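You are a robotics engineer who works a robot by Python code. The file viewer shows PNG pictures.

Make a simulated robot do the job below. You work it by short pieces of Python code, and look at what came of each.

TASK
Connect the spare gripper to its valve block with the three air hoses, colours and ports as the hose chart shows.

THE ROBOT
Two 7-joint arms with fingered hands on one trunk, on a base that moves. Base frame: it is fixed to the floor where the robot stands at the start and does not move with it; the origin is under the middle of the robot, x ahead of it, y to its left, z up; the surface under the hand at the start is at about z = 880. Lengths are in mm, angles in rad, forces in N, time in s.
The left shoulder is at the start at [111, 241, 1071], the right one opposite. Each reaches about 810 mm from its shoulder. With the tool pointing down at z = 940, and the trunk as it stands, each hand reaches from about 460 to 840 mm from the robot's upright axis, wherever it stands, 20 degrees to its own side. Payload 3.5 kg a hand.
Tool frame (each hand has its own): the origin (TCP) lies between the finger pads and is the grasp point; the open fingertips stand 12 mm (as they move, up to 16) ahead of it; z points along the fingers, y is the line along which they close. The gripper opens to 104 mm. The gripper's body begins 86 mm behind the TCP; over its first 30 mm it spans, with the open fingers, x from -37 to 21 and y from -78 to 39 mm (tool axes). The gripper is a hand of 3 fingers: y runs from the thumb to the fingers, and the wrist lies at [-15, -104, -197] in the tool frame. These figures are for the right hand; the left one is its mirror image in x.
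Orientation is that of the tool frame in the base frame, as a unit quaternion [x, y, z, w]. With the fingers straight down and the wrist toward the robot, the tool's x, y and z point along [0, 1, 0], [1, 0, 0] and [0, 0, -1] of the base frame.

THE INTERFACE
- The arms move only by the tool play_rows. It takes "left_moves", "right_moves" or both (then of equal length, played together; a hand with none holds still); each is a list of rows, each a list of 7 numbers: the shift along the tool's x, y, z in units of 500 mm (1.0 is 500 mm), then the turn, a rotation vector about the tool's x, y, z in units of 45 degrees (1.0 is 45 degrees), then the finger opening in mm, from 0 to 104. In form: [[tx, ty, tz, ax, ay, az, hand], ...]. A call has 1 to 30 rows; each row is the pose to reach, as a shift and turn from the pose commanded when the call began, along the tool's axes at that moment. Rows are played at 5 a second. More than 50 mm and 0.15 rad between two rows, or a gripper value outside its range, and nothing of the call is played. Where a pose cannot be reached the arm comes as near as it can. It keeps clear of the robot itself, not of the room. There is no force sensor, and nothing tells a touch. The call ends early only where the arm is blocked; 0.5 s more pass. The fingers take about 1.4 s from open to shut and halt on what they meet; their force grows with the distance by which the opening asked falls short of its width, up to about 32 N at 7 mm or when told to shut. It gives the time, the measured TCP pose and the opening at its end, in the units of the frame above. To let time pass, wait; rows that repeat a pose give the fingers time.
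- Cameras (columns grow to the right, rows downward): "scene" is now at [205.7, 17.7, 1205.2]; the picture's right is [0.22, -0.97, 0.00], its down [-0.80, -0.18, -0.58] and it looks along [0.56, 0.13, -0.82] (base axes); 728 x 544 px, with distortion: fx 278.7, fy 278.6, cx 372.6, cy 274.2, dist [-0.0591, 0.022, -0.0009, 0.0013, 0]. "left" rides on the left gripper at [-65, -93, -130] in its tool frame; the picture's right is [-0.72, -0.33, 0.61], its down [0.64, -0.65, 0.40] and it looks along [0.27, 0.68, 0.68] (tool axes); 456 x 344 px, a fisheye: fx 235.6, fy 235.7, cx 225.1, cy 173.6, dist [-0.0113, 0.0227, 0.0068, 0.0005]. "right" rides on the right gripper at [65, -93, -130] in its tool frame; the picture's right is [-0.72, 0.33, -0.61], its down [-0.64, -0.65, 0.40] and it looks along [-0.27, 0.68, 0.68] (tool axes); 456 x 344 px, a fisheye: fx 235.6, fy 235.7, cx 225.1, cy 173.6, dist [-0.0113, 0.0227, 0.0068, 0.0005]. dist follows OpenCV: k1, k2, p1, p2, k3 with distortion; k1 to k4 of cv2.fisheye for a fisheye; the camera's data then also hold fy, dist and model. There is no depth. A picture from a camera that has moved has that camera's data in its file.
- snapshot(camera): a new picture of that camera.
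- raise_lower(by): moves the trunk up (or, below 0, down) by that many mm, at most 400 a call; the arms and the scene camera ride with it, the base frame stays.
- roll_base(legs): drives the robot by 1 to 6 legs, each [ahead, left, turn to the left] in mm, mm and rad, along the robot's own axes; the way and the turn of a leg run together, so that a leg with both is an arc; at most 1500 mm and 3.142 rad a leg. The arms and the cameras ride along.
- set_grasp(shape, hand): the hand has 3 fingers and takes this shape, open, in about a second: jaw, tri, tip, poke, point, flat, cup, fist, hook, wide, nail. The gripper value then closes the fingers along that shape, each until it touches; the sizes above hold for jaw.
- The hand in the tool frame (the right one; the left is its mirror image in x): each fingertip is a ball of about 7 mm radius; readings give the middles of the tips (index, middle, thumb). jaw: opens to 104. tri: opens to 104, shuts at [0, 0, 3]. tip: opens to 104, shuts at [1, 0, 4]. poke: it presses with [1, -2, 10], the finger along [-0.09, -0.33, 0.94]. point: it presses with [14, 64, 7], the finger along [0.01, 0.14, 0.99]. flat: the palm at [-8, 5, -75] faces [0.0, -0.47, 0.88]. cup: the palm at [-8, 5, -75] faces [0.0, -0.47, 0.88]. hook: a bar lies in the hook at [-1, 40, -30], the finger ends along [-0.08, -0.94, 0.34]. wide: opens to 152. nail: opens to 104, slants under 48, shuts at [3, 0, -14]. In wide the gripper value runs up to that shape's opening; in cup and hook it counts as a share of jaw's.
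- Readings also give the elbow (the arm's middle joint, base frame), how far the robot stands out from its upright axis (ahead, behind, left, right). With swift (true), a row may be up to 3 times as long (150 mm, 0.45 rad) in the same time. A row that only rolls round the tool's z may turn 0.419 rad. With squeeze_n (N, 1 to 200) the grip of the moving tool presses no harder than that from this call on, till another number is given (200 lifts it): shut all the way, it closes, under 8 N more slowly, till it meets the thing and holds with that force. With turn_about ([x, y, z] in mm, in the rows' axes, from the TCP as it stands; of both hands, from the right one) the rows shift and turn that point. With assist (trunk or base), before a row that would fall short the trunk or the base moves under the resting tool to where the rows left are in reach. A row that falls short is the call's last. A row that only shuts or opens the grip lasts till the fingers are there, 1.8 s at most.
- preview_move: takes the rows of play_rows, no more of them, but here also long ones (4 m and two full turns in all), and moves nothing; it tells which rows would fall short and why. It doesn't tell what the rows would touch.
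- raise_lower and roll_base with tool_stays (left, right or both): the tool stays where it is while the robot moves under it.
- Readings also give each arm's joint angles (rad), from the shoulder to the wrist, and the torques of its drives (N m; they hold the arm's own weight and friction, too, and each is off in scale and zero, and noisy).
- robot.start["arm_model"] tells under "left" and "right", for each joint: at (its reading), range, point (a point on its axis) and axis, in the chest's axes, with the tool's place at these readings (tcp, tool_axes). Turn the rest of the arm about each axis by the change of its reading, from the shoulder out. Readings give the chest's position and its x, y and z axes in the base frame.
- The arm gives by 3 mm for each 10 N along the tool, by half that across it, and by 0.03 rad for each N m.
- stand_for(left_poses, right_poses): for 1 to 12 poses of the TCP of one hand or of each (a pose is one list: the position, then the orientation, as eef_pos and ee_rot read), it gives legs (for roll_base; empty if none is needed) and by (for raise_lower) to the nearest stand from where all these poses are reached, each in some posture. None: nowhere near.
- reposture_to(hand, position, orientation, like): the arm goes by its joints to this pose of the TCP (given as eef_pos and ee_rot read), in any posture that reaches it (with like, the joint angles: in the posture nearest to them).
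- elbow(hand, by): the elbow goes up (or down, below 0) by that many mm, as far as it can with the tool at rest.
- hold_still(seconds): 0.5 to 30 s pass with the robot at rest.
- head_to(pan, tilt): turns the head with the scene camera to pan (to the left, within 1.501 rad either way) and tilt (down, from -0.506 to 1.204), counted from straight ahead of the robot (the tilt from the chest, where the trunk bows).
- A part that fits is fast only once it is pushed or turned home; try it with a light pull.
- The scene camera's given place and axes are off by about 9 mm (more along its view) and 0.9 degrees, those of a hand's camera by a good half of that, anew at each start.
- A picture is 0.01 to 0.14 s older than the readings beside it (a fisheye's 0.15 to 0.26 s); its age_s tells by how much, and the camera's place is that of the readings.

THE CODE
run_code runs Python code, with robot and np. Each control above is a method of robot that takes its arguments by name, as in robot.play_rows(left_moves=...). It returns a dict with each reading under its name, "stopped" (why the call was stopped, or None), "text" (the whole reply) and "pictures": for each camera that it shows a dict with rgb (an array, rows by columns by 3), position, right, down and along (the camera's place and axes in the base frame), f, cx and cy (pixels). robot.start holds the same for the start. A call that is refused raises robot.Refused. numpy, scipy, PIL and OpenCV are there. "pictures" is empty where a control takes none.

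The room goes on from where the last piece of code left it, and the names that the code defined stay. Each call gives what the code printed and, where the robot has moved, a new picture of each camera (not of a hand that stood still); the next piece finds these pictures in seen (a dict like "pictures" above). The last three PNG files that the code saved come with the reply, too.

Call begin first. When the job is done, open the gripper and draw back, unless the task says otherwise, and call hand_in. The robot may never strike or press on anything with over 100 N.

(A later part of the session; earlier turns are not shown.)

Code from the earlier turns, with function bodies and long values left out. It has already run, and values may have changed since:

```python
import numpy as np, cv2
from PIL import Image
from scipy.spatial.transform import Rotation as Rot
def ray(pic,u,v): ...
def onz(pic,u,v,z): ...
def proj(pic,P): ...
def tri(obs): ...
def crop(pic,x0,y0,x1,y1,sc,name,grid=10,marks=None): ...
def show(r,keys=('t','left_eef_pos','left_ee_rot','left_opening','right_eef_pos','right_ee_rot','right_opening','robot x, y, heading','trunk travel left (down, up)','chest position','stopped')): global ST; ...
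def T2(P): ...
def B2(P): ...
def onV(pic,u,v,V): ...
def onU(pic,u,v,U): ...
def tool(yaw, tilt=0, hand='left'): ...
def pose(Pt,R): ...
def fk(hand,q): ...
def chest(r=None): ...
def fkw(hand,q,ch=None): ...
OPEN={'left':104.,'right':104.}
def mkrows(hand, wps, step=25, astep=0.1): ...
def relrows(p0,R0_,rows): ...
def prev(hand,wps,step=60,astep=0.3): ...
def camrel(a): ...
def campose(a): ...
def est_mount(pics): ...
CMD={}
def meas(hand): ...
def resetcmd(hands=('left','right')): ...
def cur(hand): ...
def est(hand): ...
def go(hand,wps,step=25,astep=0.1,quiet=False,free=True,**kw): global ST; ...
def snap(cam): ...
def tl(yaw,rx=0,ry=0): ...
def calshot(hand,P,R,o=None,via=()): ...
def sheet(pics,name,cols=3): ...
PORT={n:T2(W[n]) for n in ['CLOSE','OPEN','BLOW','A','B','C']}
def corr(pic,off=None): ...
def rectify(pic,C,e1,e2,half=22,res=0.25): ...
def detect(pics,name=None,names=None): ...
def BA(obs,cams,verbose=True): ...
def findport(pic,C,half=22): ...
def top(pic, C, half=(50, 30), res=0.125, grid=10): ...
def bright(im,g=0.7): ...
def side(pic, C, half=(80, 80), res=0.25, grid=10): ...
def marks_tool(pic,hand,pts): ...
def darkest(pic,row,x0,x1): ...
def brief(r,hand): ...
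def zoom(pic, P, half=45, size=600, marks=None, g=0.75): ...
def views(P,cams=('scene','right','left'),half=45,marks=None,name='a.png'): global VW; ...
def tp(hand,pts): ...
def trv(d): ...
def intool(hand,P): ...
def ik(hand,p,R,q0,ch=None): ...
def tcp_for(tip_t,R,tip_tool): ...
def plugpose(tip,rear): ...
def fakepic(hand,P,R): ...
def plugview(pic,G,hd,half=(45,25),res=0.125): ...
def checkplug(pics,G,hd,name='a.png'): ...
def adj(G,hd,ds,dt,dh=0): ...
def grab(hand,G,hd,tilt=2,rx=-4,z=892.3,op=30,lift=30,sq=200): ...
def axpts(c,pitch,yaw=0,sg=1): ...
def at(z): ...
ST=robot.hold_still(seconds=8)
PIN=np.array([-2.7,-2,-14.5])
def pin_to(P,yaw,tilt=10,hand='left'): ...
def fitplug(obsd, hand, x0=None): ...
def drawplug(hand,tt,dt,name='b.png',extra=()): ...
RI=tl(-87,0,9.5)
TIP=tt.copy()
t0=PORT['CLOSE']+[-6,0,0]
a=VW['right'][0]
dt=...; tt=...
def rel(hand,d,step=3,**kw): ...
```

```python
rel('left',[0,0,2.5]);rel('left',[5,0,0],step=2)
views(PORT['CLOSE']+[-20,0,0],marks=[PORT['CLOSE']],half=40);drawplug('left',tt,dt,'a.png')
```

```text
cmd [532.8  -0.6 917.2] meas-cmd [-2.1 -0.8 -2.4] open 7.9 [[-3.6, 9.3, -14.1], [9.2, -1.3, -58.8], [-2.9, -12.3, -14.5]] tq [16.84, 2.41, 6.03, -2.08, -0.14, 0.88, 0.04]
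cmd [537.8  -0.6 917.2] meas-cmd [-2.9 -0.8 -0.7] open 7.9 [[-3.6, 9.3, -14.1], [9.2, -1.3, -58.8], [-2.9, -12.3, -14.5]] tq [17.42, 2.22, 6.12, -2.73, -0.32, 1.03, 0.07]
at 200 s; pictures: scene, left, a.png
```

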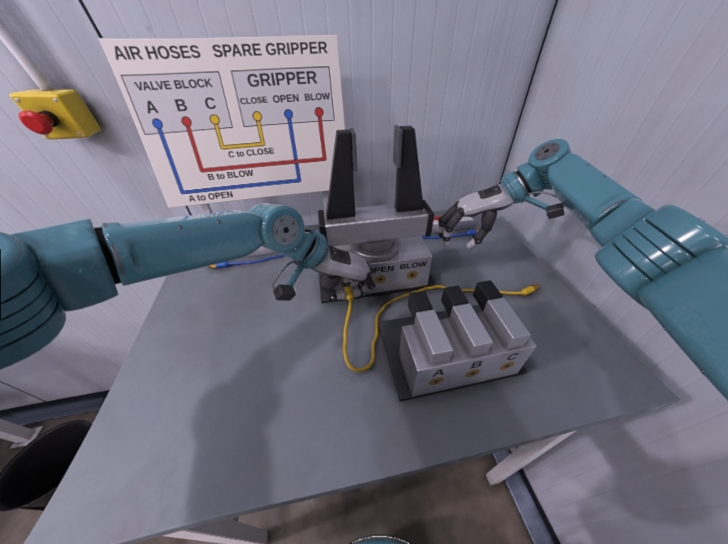

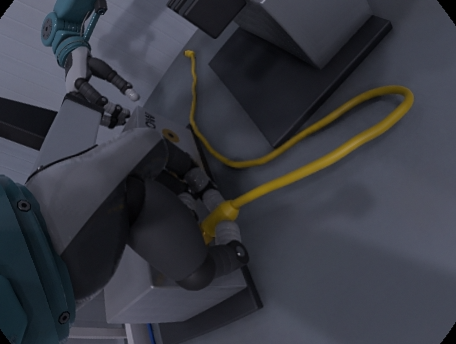

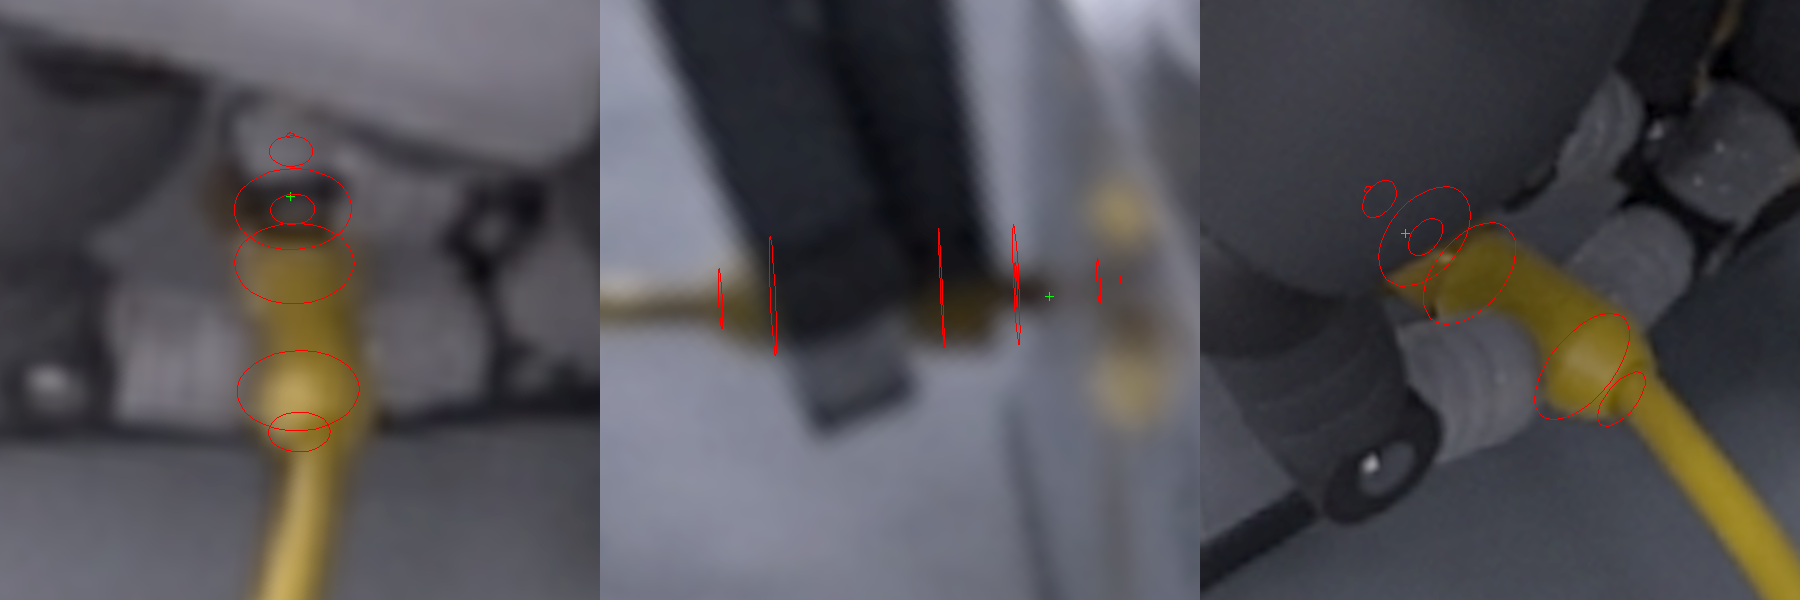

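```python
rel('left',[3,0.5,0],step=1.5);rel('left',[3,0,0],step=1.5)
views(PORT['CLOSE']+[-20,0,0],marks=[PORT['CLOSE']],half=40);drawplug('left',tt,dt,'a.png')
```

```text
cmd [540.8  -0.1 917.2] meas-cmd [-4.4 -0.5 -1.5] open 7.8 [[-3.6, 9.3, -14.1], [9.2, -1.3, -58.8], [-2.9, -12.3, -14.5]] tq [17.98, 3.73, 6.03, -4.17, -0.94, 1.65, -0.08]
cmd [543.8  -0.1 917.2] meas-cmd [-5.6 -1.5 -0.7] open 7.9 [[-3.6, 9.3, -14.1], [9.2, -1.3, -58.8], [-3.5, -12.8, -15.4]] tq [19.01, 4.98, 6.6, -5.9, -1.34, 2.34, -0.22]
at 201 s; pictures: scene, left, a.png
```

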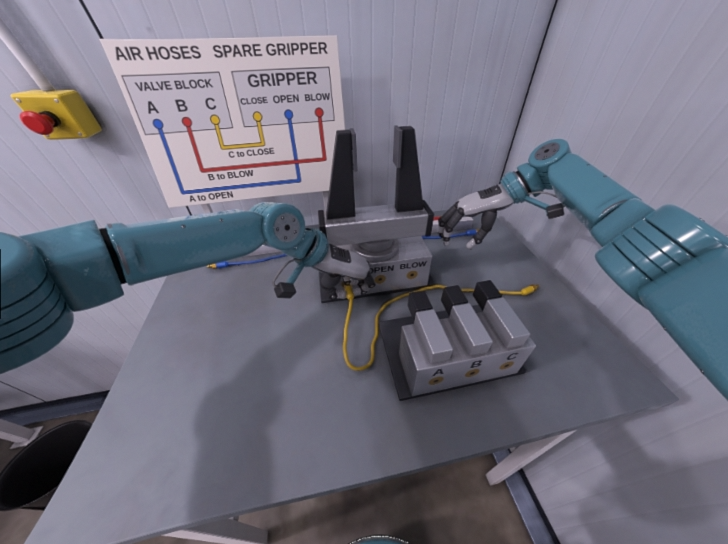

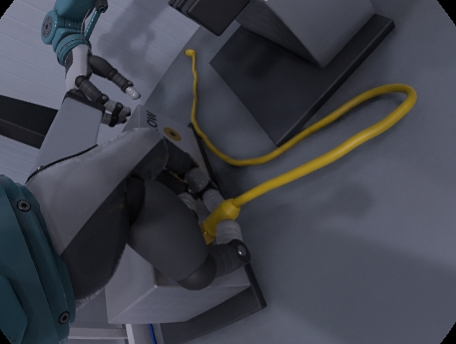

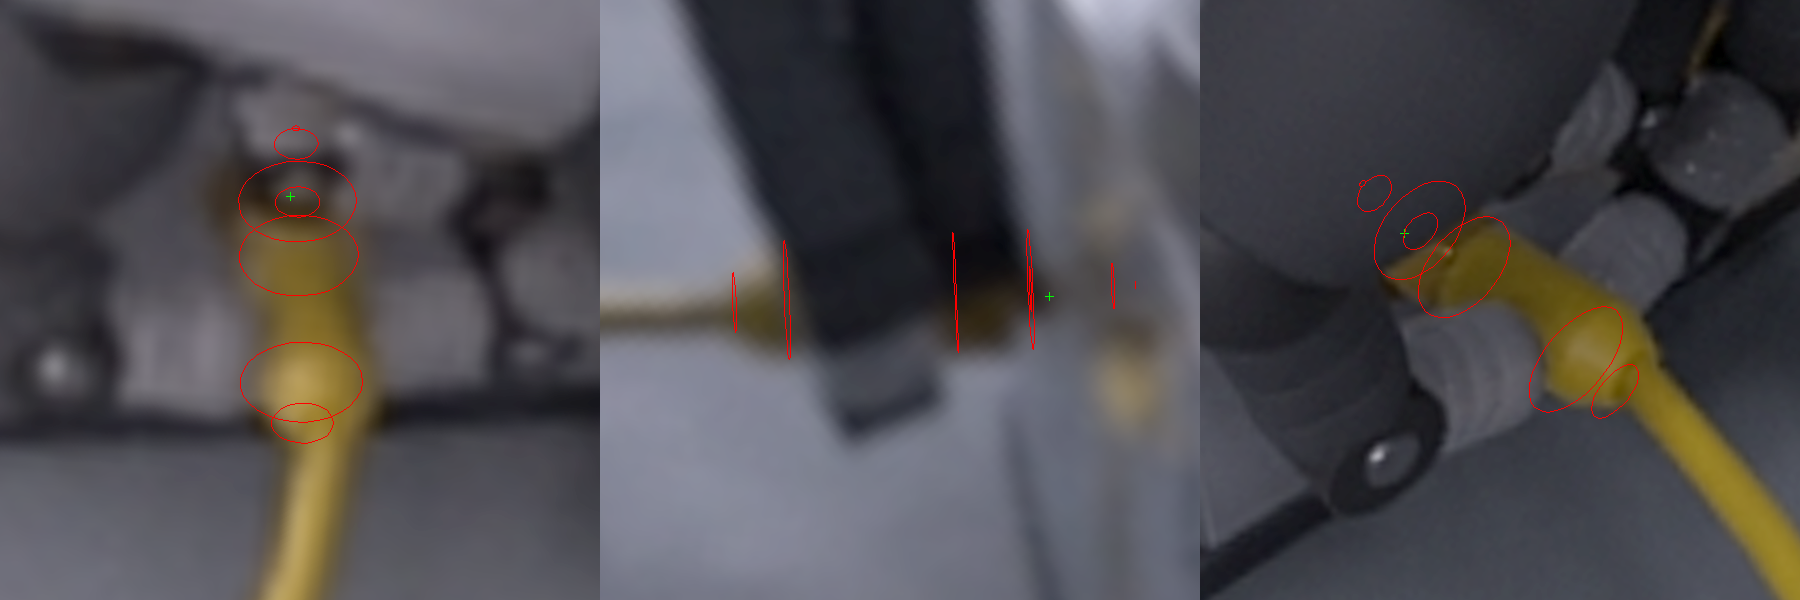

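```python
def wrench(hand,tq0,tq=None,point=None):
    q=np.array(ST[hand+'_joint angles']);tq=np.array(ST[hand+'_joint torques'] if tq is None else tq)
    p,R,_=fkw(hand,q);J=np.zeros((6,7));off=np.zeros(3) if point is None else np.array(point)
    for i in range(7):
        dq=q.copy();dq[i]+=1e-5;p2,R2,_=fkw(hand,dq)
        J[:3,i]=T2((p2+R2@off-p-R@off)/1e-5/1000);J[3:,i]=T2(Rot.from_matrix(R2@R.T).as_rotvec()/1e-5)
    w=1/np.array([.4,.4,.25,.25,.08,.08,.04]);d=tq-np.array(tq0)
    F6=np.linalg.lstsq(J.T*w[:,None],d*w,rcond=None)[0];F3=np.linalg.lstsq(J[:3].T*w[:,None],d*w,rcond=None)[0]
    print('force by hand (UVz)',F3.round(1),'res',((J[:3].T@F3-d)*w).round(1),'| full',F6.round(2));return F3
TQ0=[14.35,-0.06,5.74,-0.96,0.28,0.51,0.11]
wrench('left',TQ0,point=PIN);wrench('left',TQ0,[17.42,2.22,6.12,-2.73,-0.32,1.03,0.07],point=PIN)
a=VW['right'][0];s=VW['scene'][0]
Image.fromarray(np.hstack([zoom(a,PORT['CLOSE']+[-10,0,60],110)[0],zoom(s,PORT['CLOSE']+[-10,0,60],110)[0]])).save('a.png')
```

```text
force by hand (UVz) [12.9  1.6  2.6] res [-0.2 -1.3  0.9 -0.7 -0.2 -0.7 -1.3] | full [ 9.99  3.75  2.81 -0.38 -0.56  0.34]
force by hand (UVz) [3.7 2.4 3.2] res [-1.3 -0.1  1.4 -0.7  0.6 -0.5 -2.1] | full [ 1.18  3.26  3.67 -0.01 -0.55  0.45]
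at 201 s; pictures: a.png
```

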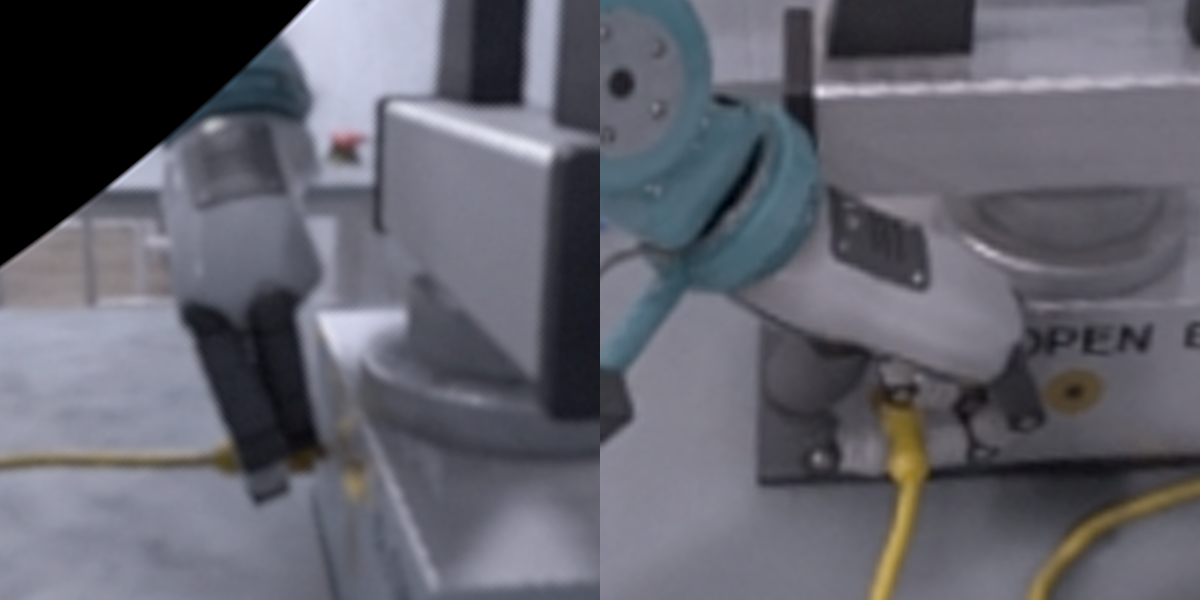

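```python
rel('left',[2,1.8,0],step=1.5);wrench('left',TQ0,point=PIN)
rel('left',[3,0.5,0],step=1.5);wrench('left',TQ0,point=PIN)
views(PORT['CLOSE']+[-20,0,0],marks=[PORT['CLOSE']],half=40);drawplug('left',tt,dt,'a.png')
```

```text
cmd [545.8   1.7 917.2] meas-cmd [-6.4 -2.1 -1.6] open 8.1 [[-3.8, 10.5, -14.1], [9.2, -1.3, -58.8], [-3.5, -12.8, -15.4]] tq [19.52, 5.99, 5.71, -5.56, -1.52, 2.22, -0.13]
force by hand (UVz) [12.7  2.9  2.3] res [-1.9 -2.4  2.8 -2.7  0.8 -1.8 -3.9] | full [ 3.52  8.13  3.6  -0.7  -1.83  1.2 ]
cmd [548.8   2.2 917.2] meas-cmd [-5.2 -1.6 -2. ] open 8.1 [[-3.8, 10.5, -14.1], [9.2, -1.3, -58.8], [-3.5, -12.8, -15.4]] tq [19.18, 5.41, 6.08, -6.17, -1.48, 2.23, -0.23]
force by hand (UVz) [13.   2.9  2.3] res [-0.9 -0.8  1.5 -0.5 -0.2 -0.7 -1.7] | full [10.59  4.39  2.51 -0.23 -0.48  0.34]
at 203 s; pictures: scene, left, a.png
```

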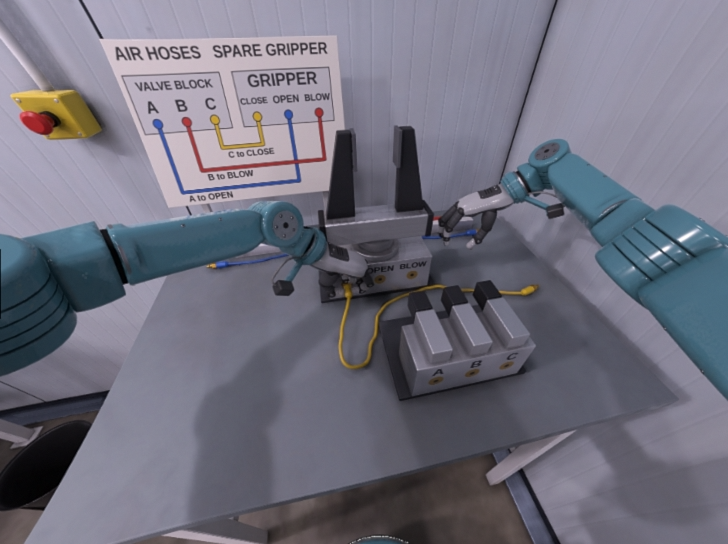

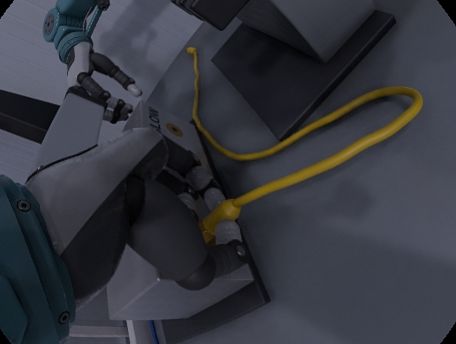

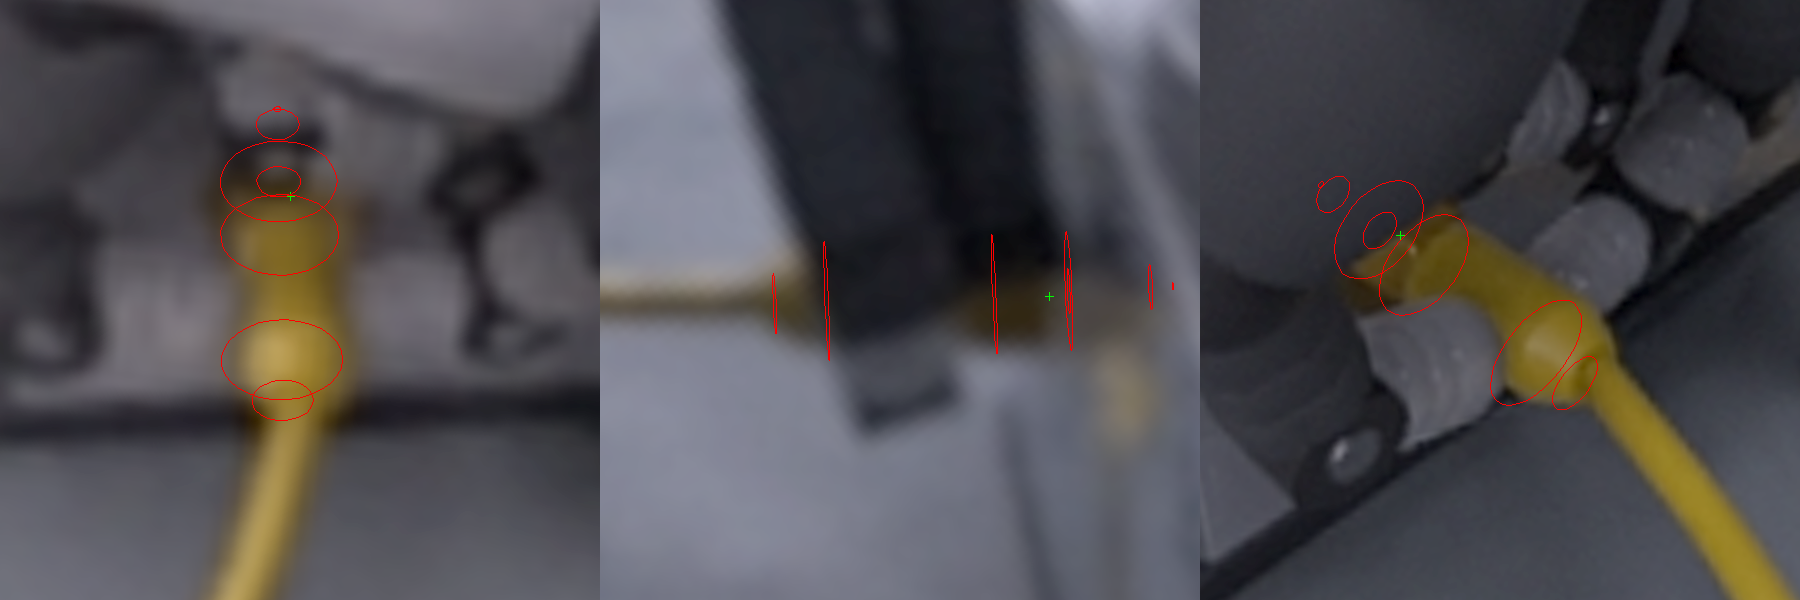

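```python
rel('left',[2.5,0,0],step=1.5);wrench('left',TQ0,point=PIN)
za=zoom(snap('right'),PORT['CLOSE']+[-20,0,0],40,marks=[PORT['CLOSE']])[0]
rel('left',[-10,-1.5,-0.5],step=2);wrench('left',TQ0,point=PIN)
zb=zoom(snap('right'),PORT['CLOSE']+[-20,0,0],40,marks=[PORT['CLOSE']])[0]
rel('left',[-5,0,0],step=2);wrench('left',TQ0,point=PIN)
zc=zoom(snap('right'),PORT['CLOSE']+[-20,0,0],40,marks=[PORT['CLOSE']])[0]
Image.fromarray(np.hstack([za,zb,zc])).save('a.png')
```

```text
cmd [551.3   2.2 917.2] meas-cmd [-7.2 -2.6 -1.7] open 8.7 [[-3.8, 10.5, -14.1], [9.2, -1.3, -58.8], [-3.9, -12.8, -15.3]] tq [20.35, 7.43, 6.08, -6.93, -2.0, 2.96, -0.31]
force by hand (UVz) [17.2  2.6  2.2] res [-1.3 -3.2  2.3 -3.1  0.2 -1.9 -2.6] | full [ 6.98  8.9   3.49 -1.   -1.98  1.17]
cmd [541.3   0.7 916.7] meas-cmd [-0.9 -1.4 -1.9] open 7.8 [[-3.8, 10.5, -14.1], [9.2, -1.3, -58.8], [-2.2, -11.8, -16.5]] tq [16.09, 2.2, 5.13, -1.19, -0.17, 0.58, 0.15]
force by hand (UVz) [1.3 2.5 1.3] res [-1.9 -1.6  2.1 -3.1  1.4 -1.4 -2.7] | full [-7.62  6.98  2.8  -0.52 -1.79  1.14]
cmd [536.3   0.7 916.7] meas-cmd [ 3.6  1.1 -0.4] open 7.4 [[-3.8, 10.5, -14.1], [9.2, -1.3, -58.8], [-1.6, -12.3, -16.9]] tq [14.27, -0.25, 4.46, 1.36, 0.7, -0.51, 0.26]
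force by hand (UVz) [-5.9  2.7  0.7] res [-2.7 -0.4  2.3 -2.9  1.1 -0.9 -0.5] | full [-12.62   5.75   2.1   -0.29  -1.36   0.8 ]
at 206 s; pictures: scene, a.png
```

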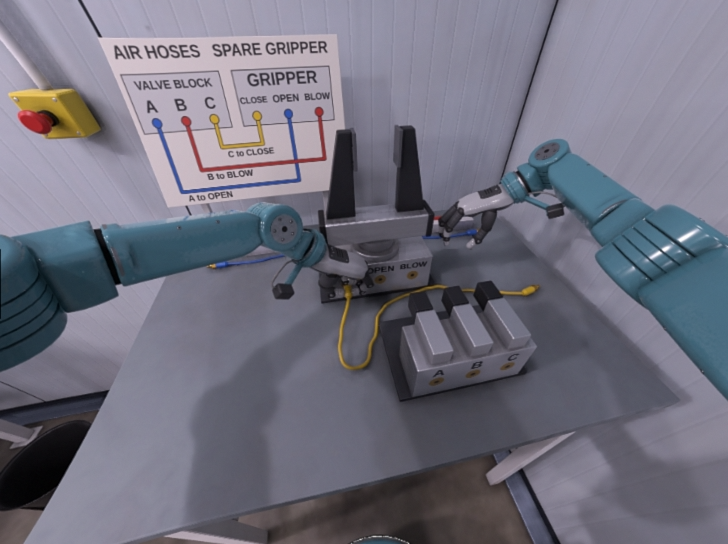

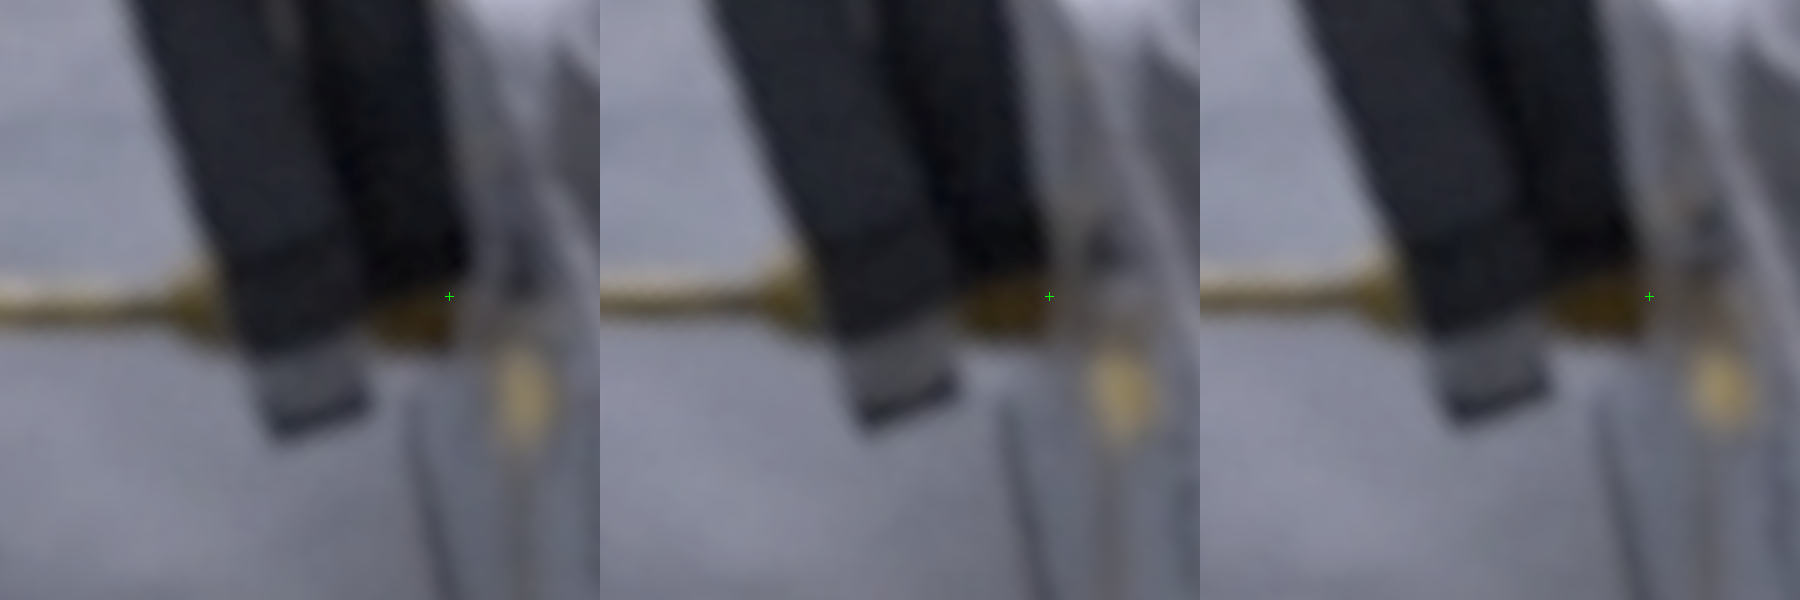

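```python
rel('left',[4.5,0,0],step=2.5)
go('left',[(None,None,14),(None,None,28),(None,None,28)],free=False,quiet=True)
rel('left',[-6,0,8],step=5);rel('left',[-15,0,45],step=12)
go('left',[([500,110,960],tl(-80))])
views(PORT['CLOSE']+[-20,0,0],marks=[PORT['CLOSE']],half=40)
```

```text
cmd [540.8   0.7 916.7] meas-cmd [-0.4  0.5 -1.8] open 7.3 [[-3.8, 10.5, -14.1], [9.2, -1.3, -58.8], [-2.1, -12.0, -15.6]] tq [16.05, 0.68, 5.94, -1.29, 0.24, 0.51, 0.09]
cmd [534.8   0.7 924.7] meas-cmd [-0.4 -0.3  0.9] open 30.0 [[-2.5, 21.0, -13.7], [9.4, -4.6, -46.5], [-1.5, -22.3, -15.0]] tq [14.66, 0.85, 5.71, -1.14, 0.23, 0.47, 0.09]
cmd [519.8   0.7 969.7] meas-cmd [ 1.3  1.5 -1.5] open 30.0 [[-2.5, 21.0, -13.7], [9.4, -4.6, -46.5], [-1.5, -22.3, -15.0]] tq [15.39, 1.34, 6.01, -0.79, 0.2, 0.47, 0.16]
left t 212.3 UVz [500.7 112.7 960.8] yaw -80.2 zdir [ 0.  0. -1.] open 30.0 elbow [ 314.  420. 1213.] q [ 1.85  0.54 -1.86  1.52  2.08 -0.8  -0.64] Rext -456 stop None
   cmd [500.1 110.3 960. ] meas [500.6 112.3 960.1]
at 212 s; pictures: scene, left, a.png
```

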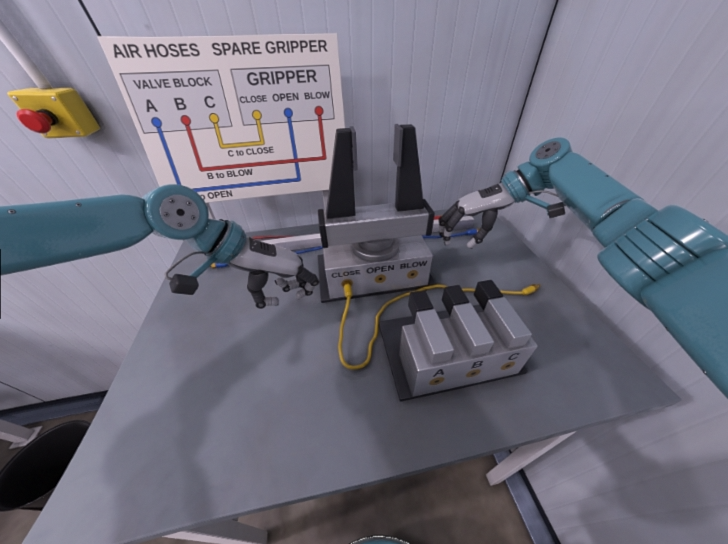

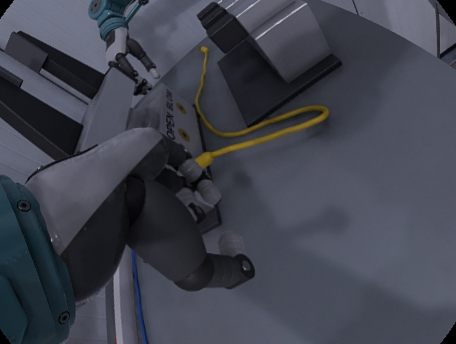

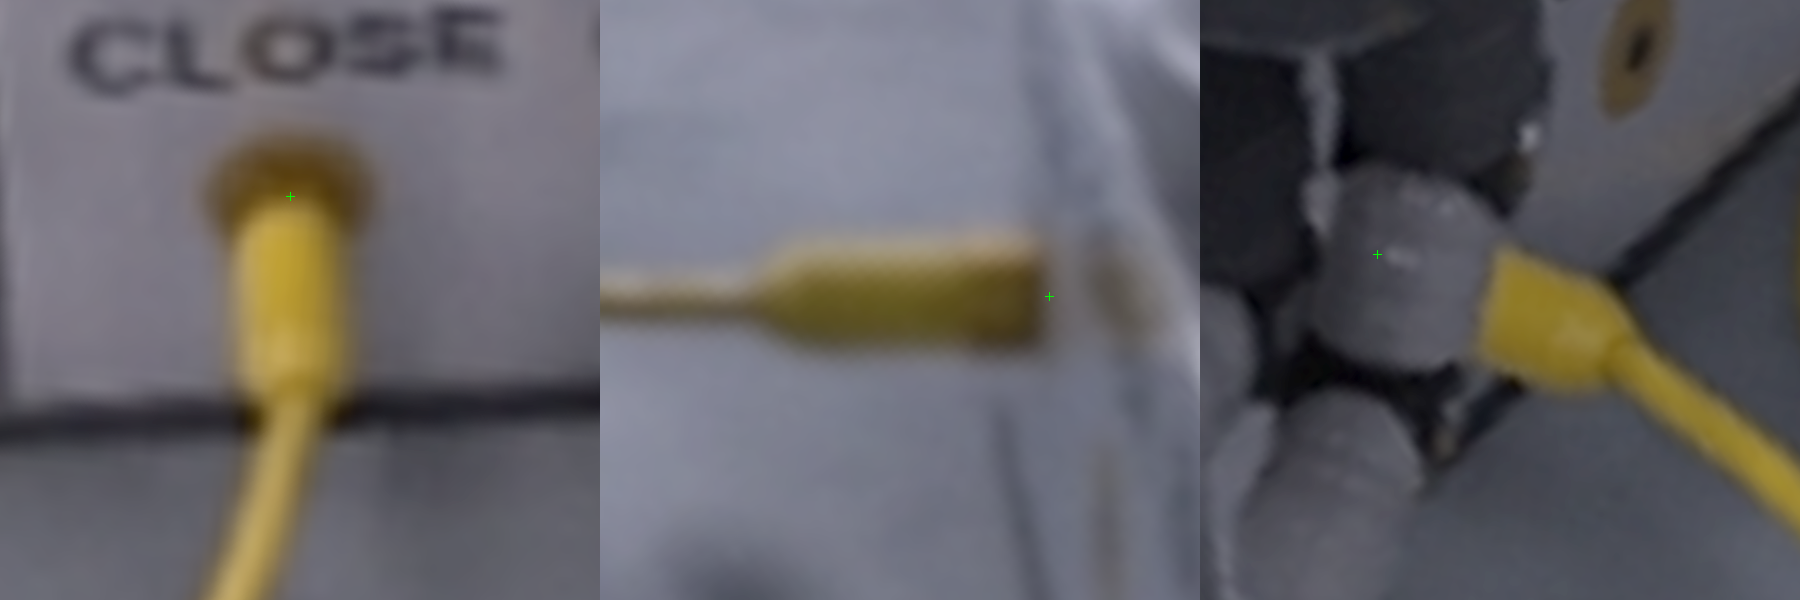

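```python
s=snap('scene');sc=corr(s)
t_,r_=T2(onz(sc,540,287.5,888.5)),T2(onz(sc,522,292,888.5));G,hd,L=plugpose(t_,r_);G[2]=888.5;print(G,hd,L)
go('left',[([480,230,1080],tl(-40))])
go('right',[([540,-275,1020],tl(50))])
r=robot.roll_base(legs=[[0,85,0]],tool_stays='right');ST=r;resetcmd()
go('right',[([520,-330,1000],tl(10))])
r=robot.set_grasp(shape='nail',hand='right');ST=r;OPEN['right']=r['right_opening']
go('right',[(None,None,27),(None,None,27)])
print(ST['right_fingertips'])
ST=robot.head_to(pan=-0.5,tilt=0.75)
a=snap('right');s2=snap('scene');checkplug([a,s],G,hd)
```

```text
[ 494.449 -390.961  888.5  ] -85.40046661955301 49.10756661854464
left t 214.1 UVz [ 481.9  229.6 1080.3] yaw -39.8 zdir [-0.  0. -1.] open 30.0 elbow [ 219.  509. 1302.] q [ 2.38  0.89 -2.11  1.92  1.78 -0.82  0.28] Rext -456 stop None
   cmd [ 480.2  230.  1080.1] meas [ 481.8  229.8 1080.8]
right t 215.6 UVz [ 540.7 -275.  1021. ] yaw 50.0 zdir [-0.  0. -1.] open 38.9 elbow [ 223. -431. 1152.] q [ 1.43  1.   -1.03  1.43  1.69 -1.28 -0.52] Rext -503 stop None
   cmd [ 540.1 -275.1 1020.5] meas [ 540.2 -275.1 1021. ]
right t 220.0 UVz [ 521.3 -330.4 1000.5] yaw 10.2 zdir [ 0. -0. -1.] open 38.9 elbow [ 146. -389. 1157.] q [ 1.29  1.29 -1.    1.53  1.44 -1.09  0.02] Rext -451 stop None
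   cmd [ 520.6 -330.2  999.8] meas [ 521.1 -330.4  999.6]
right t 223.1 UVz [ 521.3 -330.4 1000.6] yaw 10.4 zdir [ 0. -0. -1.] open 26.5 elbow [ 146. -389. 1157.] q [ 1.3   1.29 -1.    1.53  1.44 -1.09  0.02] Rext -451 stop None
   cmd [ 520.8 -330.2  999.8] meas [ 521.2 -330.3 1000. ]
[[1.7, 21.2, -13.8], [-8.2, -4.5, -46.6], [2.2, -20.7, -14.5]]
at 224 s; pictures: scene, right, left, a.png
```

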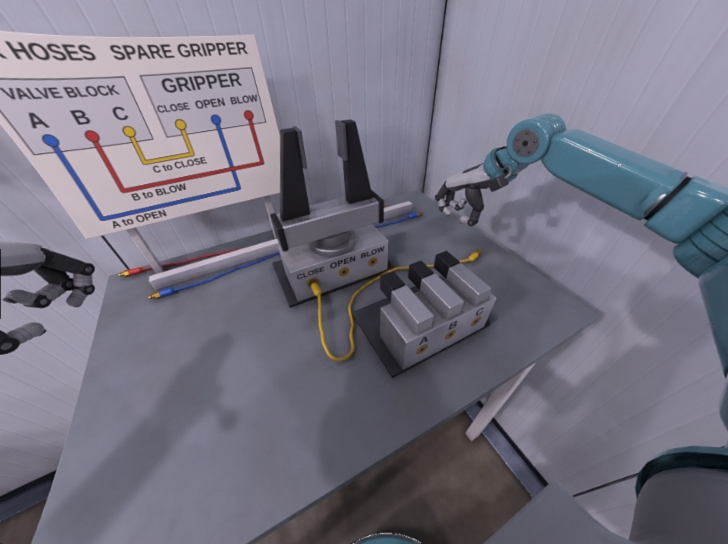

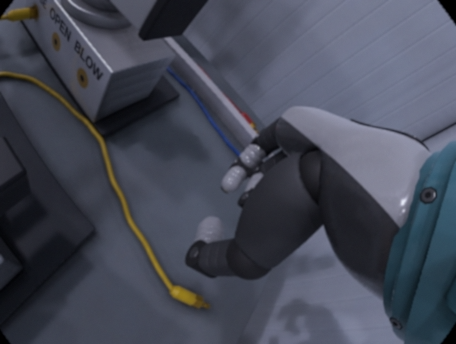

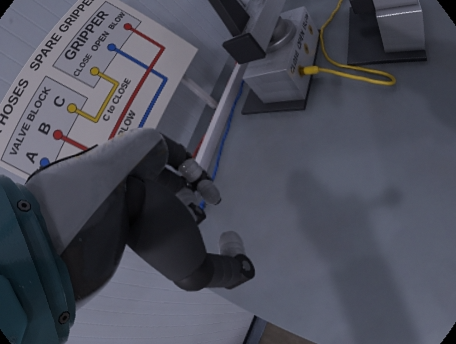

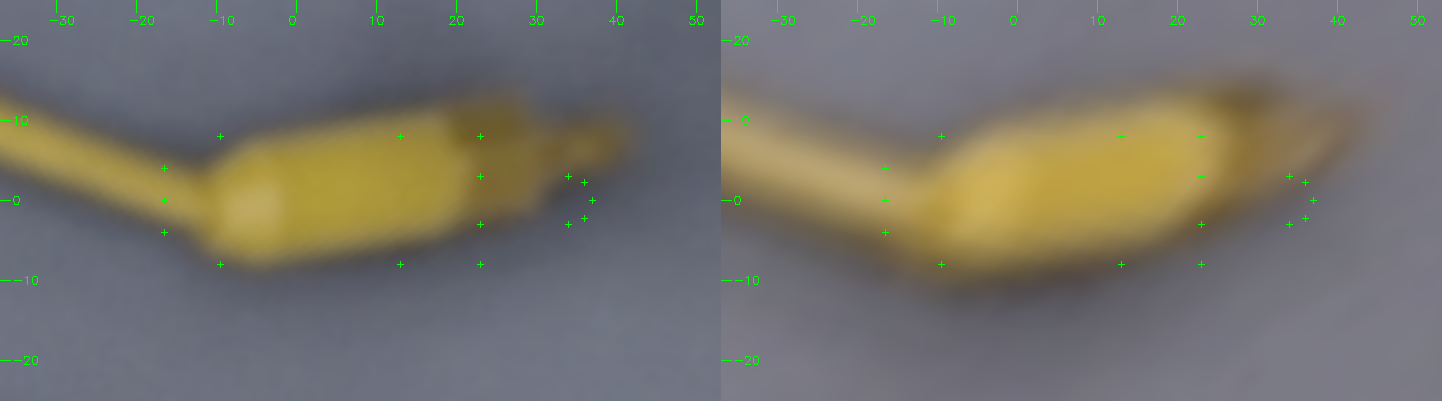

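```python
G,hd=adj(G,hd,5.0,1.5,9)
PINS={'left':np.array([-2.7,-1,-14.5]),'right':np.array([2.7,-1,-14.5])}
SG={'left':1,'right':-1}
def plugR(hand,hd,tilt=10,rx=0): return tl(hd-90*SG[hand],rx,tilt*SG[hand])
def pinw(hand,P,hd,tilt=10,rx=0):
    R=plugR(hand,hd,tilt,rx);return (tcp_for(P,R,PINS[hand]),R)
def hover(hand,G,hd,dz=30,tilt=10,step=20):
    Gp=adj(G,hd,-1,0)[0]
    go(hand,[pinw(hand,Gp+[0,0,dz],hd,tilt)+(27,)],step=step)
    ST.update(robot.hold_still(seconds=0.5));a=snap(hand);checkplug([a,snap('scene')],G,hd)
def nailgrab(hand,G,hd,tilt=10,op=27,lift=25,back=1,zmin=885):
    Gp=adj(G,hd,-back,0)[0]
    def at(z): return pinw(hand,[Gp[0],Gp[1],z],hd,tilt)
    go(hand,[at(896)+(op,)],step=8,quiet=True);go(hand,[at(892.5)+(op,)],step=8,quiet=True,free=False)
    tq0=np.array(ST[hand+'_joint torques'])
    for z in np.arange(889.5,zmin-.1,-1.5):
        go(hand,[at(z)+(op,)],free=False,quiet=True)
        pm,Rm=meas(hand);print(z,T2(pm+Rm.apply(PINS[hand])).round(1),end=' ');F=wrench(hand,tq0,point=PINS[hand])
        if F[2]<-2.5: break
    go(hand,[(None,None,0),(None,None,0)],free=False,squeeze_n=6,quiet=True);print(ST[hand+'_opening'],ST[hand+'_fingertips'])
    z0=zoom(snap(hand),tp(hand,[5*SG[hand],0,-15]))[0]
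    go(hand,[at(z+5)],step=3,quiet=True,free=False)
    go(hand,[(None,None,0)]*2,squeeze_n=15,quiet=True);go(hand,[(None,None,0)]*2,squeeze_n=200,quiet=True)
    go(hand,[at(888+lift)],step=8);print(ST[hand+'_opening'],ST[hand+'_fingertips'])
    z1=zoom(snap(hand),tp(hand,[5*SG[hand],0,-15]))[0]
    Image.fromarray(np.hstack([z0,z1])).save('a.png')
prev('right',[pinw('right',G+[0,0,30],hd),pinw('right',G,hd)])
hover('right',G,hd)
```

```text
4 every row is in reach
right fingertips at the last pose, as now bent (base frame): [[578.0, -295.0, 888.0], [557.0, -310.0, 922.0], [539.0, -312.0, 889.0]]
right t 226.0 UVz [ 500.1 -396.7  904.1] yaw 13.8 zdir [ 0.04 -0.17 -0.99] open 27.2 elbow [ 118. -396. 1142.] q [ 1.07  1.37 -1.07  1.47  1.42 -0.77 -0.2 ] Rext -469 stop None
   cmd [ 498.6 -399.1  904.5] meas [ 499.6 -397.3  903.8]
at 226 s; pictures: scene, right, a.png
```

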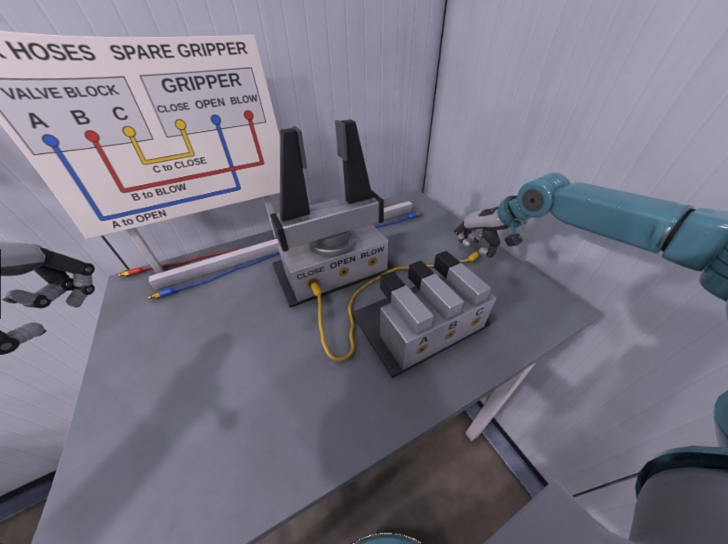

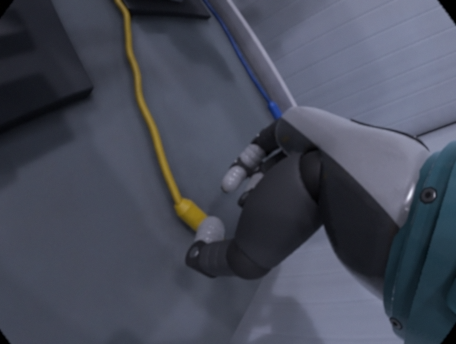

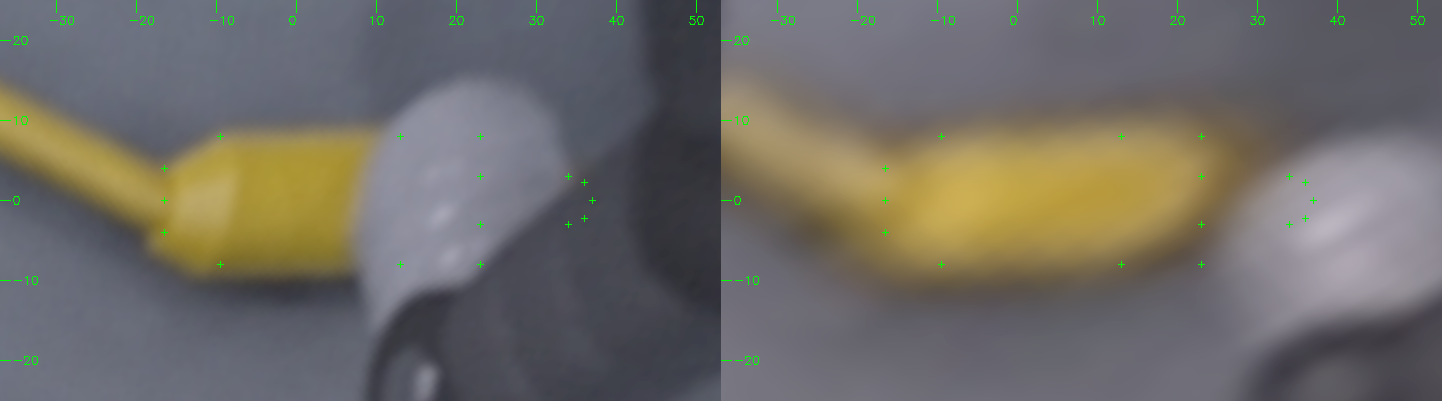

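```python
G,hd=adj(G,hd,-0.3,-0.3,0.5)
nailgrab('right',G,hd)
```

```text
889.5 [ 495.3 -393.6  889.4] force by hand (UVz) [ 0.2  0.2 -0.3] res [ 1.9 -2.5  0.7 -2.   0.  -1.5  0.4] | full [-6.99  2.22  0.13 -0.36 -1.39 -0.26]
888.0 [ 496.1 -393.3  888.1] force by hand (UVz) [ 0.6  0.2 -2.6] res [ 1.6 -1.  -0.2  0.4 -1.9 -1.   2.4] | full [-1.25 -1.22 -2.91  0.5  -0.41  0.43]
10.5 [[4.0, 11.0, -14.3], [-9.0, -2.9, -51.5], [3.2, -14.1, -15.5]]
right t 234.0 UVz [ 498.4 -398.2  899.7] yaw 14.0 zdir [ 0.04 -0.17 -0.99] open 9.0 elbow [ 115. -396. 1141.] q [ 1.04  1.37 -1.06  1.47  1.42 -0.75 -0.21] Rext -469 stop None
   cmd [ 498.1 -399.3  899.3] meas [ 498.7 -398.7  899.7]
9.0 [[3.4, 9.9, -14.1], [-9.5, -2.1, -58.8], [2.3, -13.7, -14.7]]
at 234 s; pictures: scene, right, a.png
```

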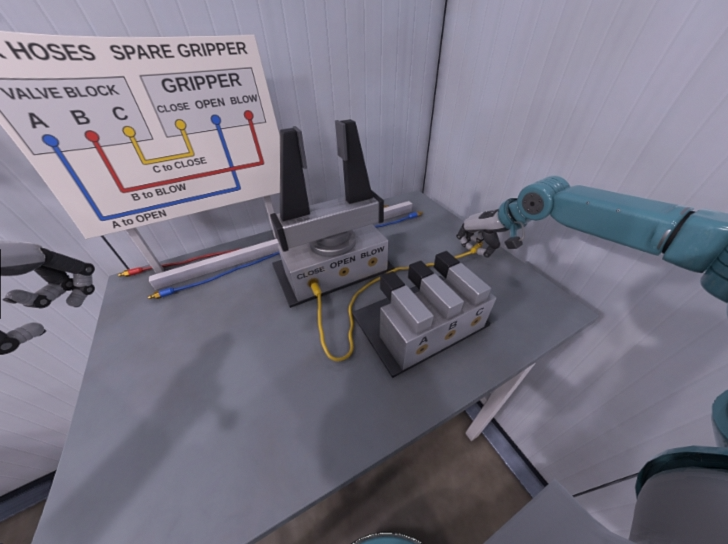

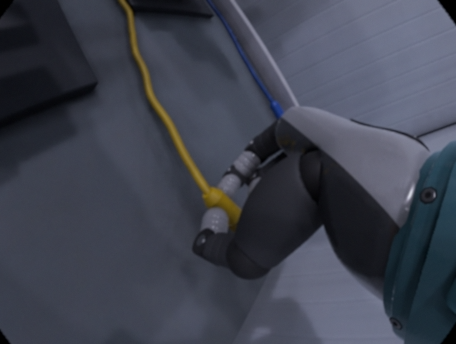

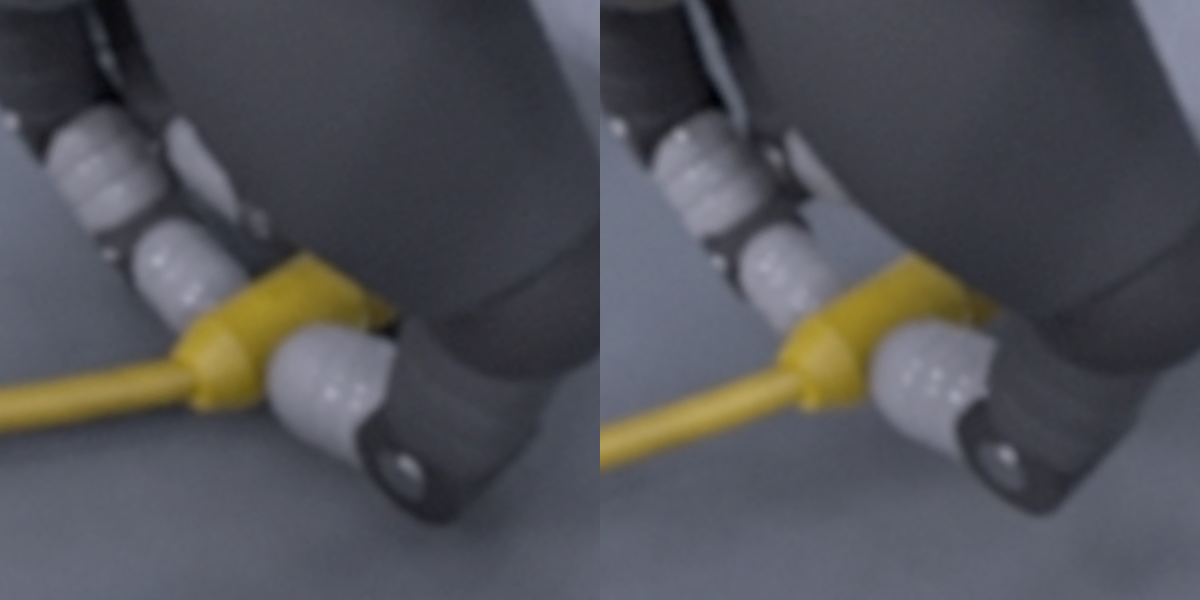

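```python
wp=[pinw('right',[495,-370,1050],-77),pinw('right',[485,-200,1075],-70),pinw('right',[470,-50,1065],-45),pinw('right',[430,-35,1050],0)]
wp2=[pinw('right',[300,-40,1030],0),pinw('right',[265,-150,980],0),pinw('right',[262,-224,930],0),pinw('right',[305,-224,930],0)]
prev('right',wp+wp2,step=80,astep=0.4)
go('right',wp[:2],step=20)
ST=robot.head_to(pan=-0.35,tilt=0.85)
```

```text
16 every row is in reach
right fingertips at the last pose, as now bent (base frame): [[335.0, -158.0, 929.0], [342.0, -170.0, 976.0], [341.0, -181.0, 931.0]]
right t 237.7 UVz [ 487.1 -208.1 1062.4] yaw 20.2 zdir [ 0.07 -0.16 -0.98] open 9.0 elbow [ 168. -380. 1164.] q [ 1.45  1.22 -1.    1.98  1.24 -1.35  0.31] Rext -453 stop None
   cmd [ 487.6 -204.8 1061.3] meas [ 486.9 -206.8 1061.9]
at 239 s; pictures: scene, right
```

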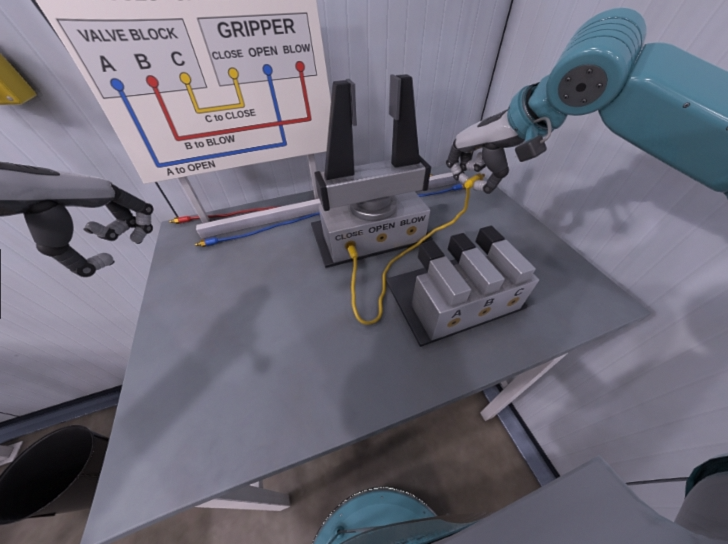

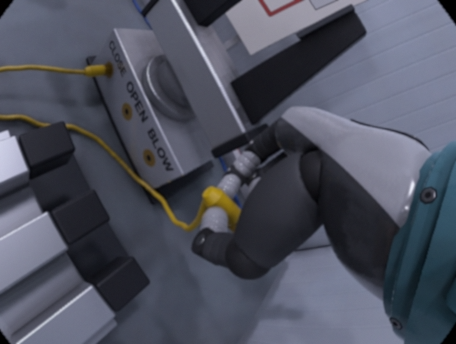

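```python
go('right',[pinw('right',[480,-60,1075],-50),pinw('right',[440,0,1060],-20),pinw('right',[370,10,1040],0)],step=18)
```

```text
right t 242.9 UVz [ 375.1   10.1 1025.6] yaw 90.2 zdir [ 0.18 -0.   -0.98] open 9.0 elbow [ 239. -326. 1125.] q [ 1.34  0.9  -0.99  2.2   1.62 -1.27 -0.41] Rext -401 stop None
   cmd [ 375.2   10.9 1026.1] meas [ 375.6   10.4 1025.8]
at 243 s; pictures: scene, right
```

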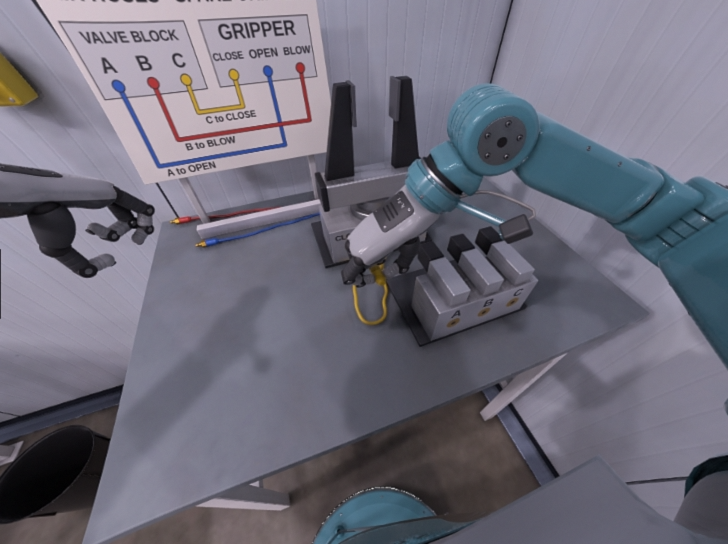

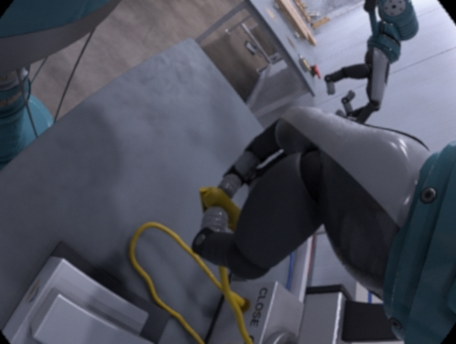

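```python
wp=[pinw('right',[275,5,1010],0),pinw('right',[255,-60,975],0),pinw('right',[250,-224,940],0)]
prev('right',wp)
go('right',wp,step=18)
ST=robot.head_to(pan=-0.5,tilt=1.0)
```

```text
7 right hand would fall short: row 2, 3, 4, 5, 6 (row 2: joint 4 at its end (1 is at the shoulder); short by 17.0 mm and 0.0 rad; another posture of the arm reaches the last pose; with assist the robot looks for a place from which the rows are in reach)
right fingertips at the last pose, as now bent (base frame): [[281.0, -167.0, 939.0], [288.0, -179.0, 986.0], [286.0, -190.0, 941.0]]
!! stopped/err None 246.6
t: 244.5
left_eef_pos: [417.8, 396.5, 1080.3]
left_ee_rot: [0.865, 0.501, 0.0, -0.002]
left_opening: 30.0
left_shape: nail
left_fingertips: [[-2.5, 21.0, -13.7], [9.4, -4.6, -46.5], [-1.5, -22.3, -15.0]]
left_joint angles: [2.374, 0.89, -2.107, 1.92, 1.78, -0.82, 0.276]
left_joint torques: [10.97, -3.38, 5.57, -1.91, -0.06, 0.6, 0.13]
left_elbow: [108.9, 624.2, 1301.3]
right_eef_pos: [290.8, 59.8, 1000.9]
right_ee_rot: [-0.087, 0.993, 0.007, 0.084]
right_opening: 8.1
right_shape: nail
right_fing
right t 244.5 UVz [ 296.8    8.4 1000.9] yaw 90.0 zdir [ 0.17 -0.   -0.99] open 8.1 elbow [ 203. -354. 1121.] q [ 1.24  1.04 -0.98  2.51  1.54 -1.19 -0.24] Rext -425 stop None
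   cmd [ 297.1    8.  1001.5] meas [ 297.1    8.  1001.5]
at 246 s; pictures: scene, right
```

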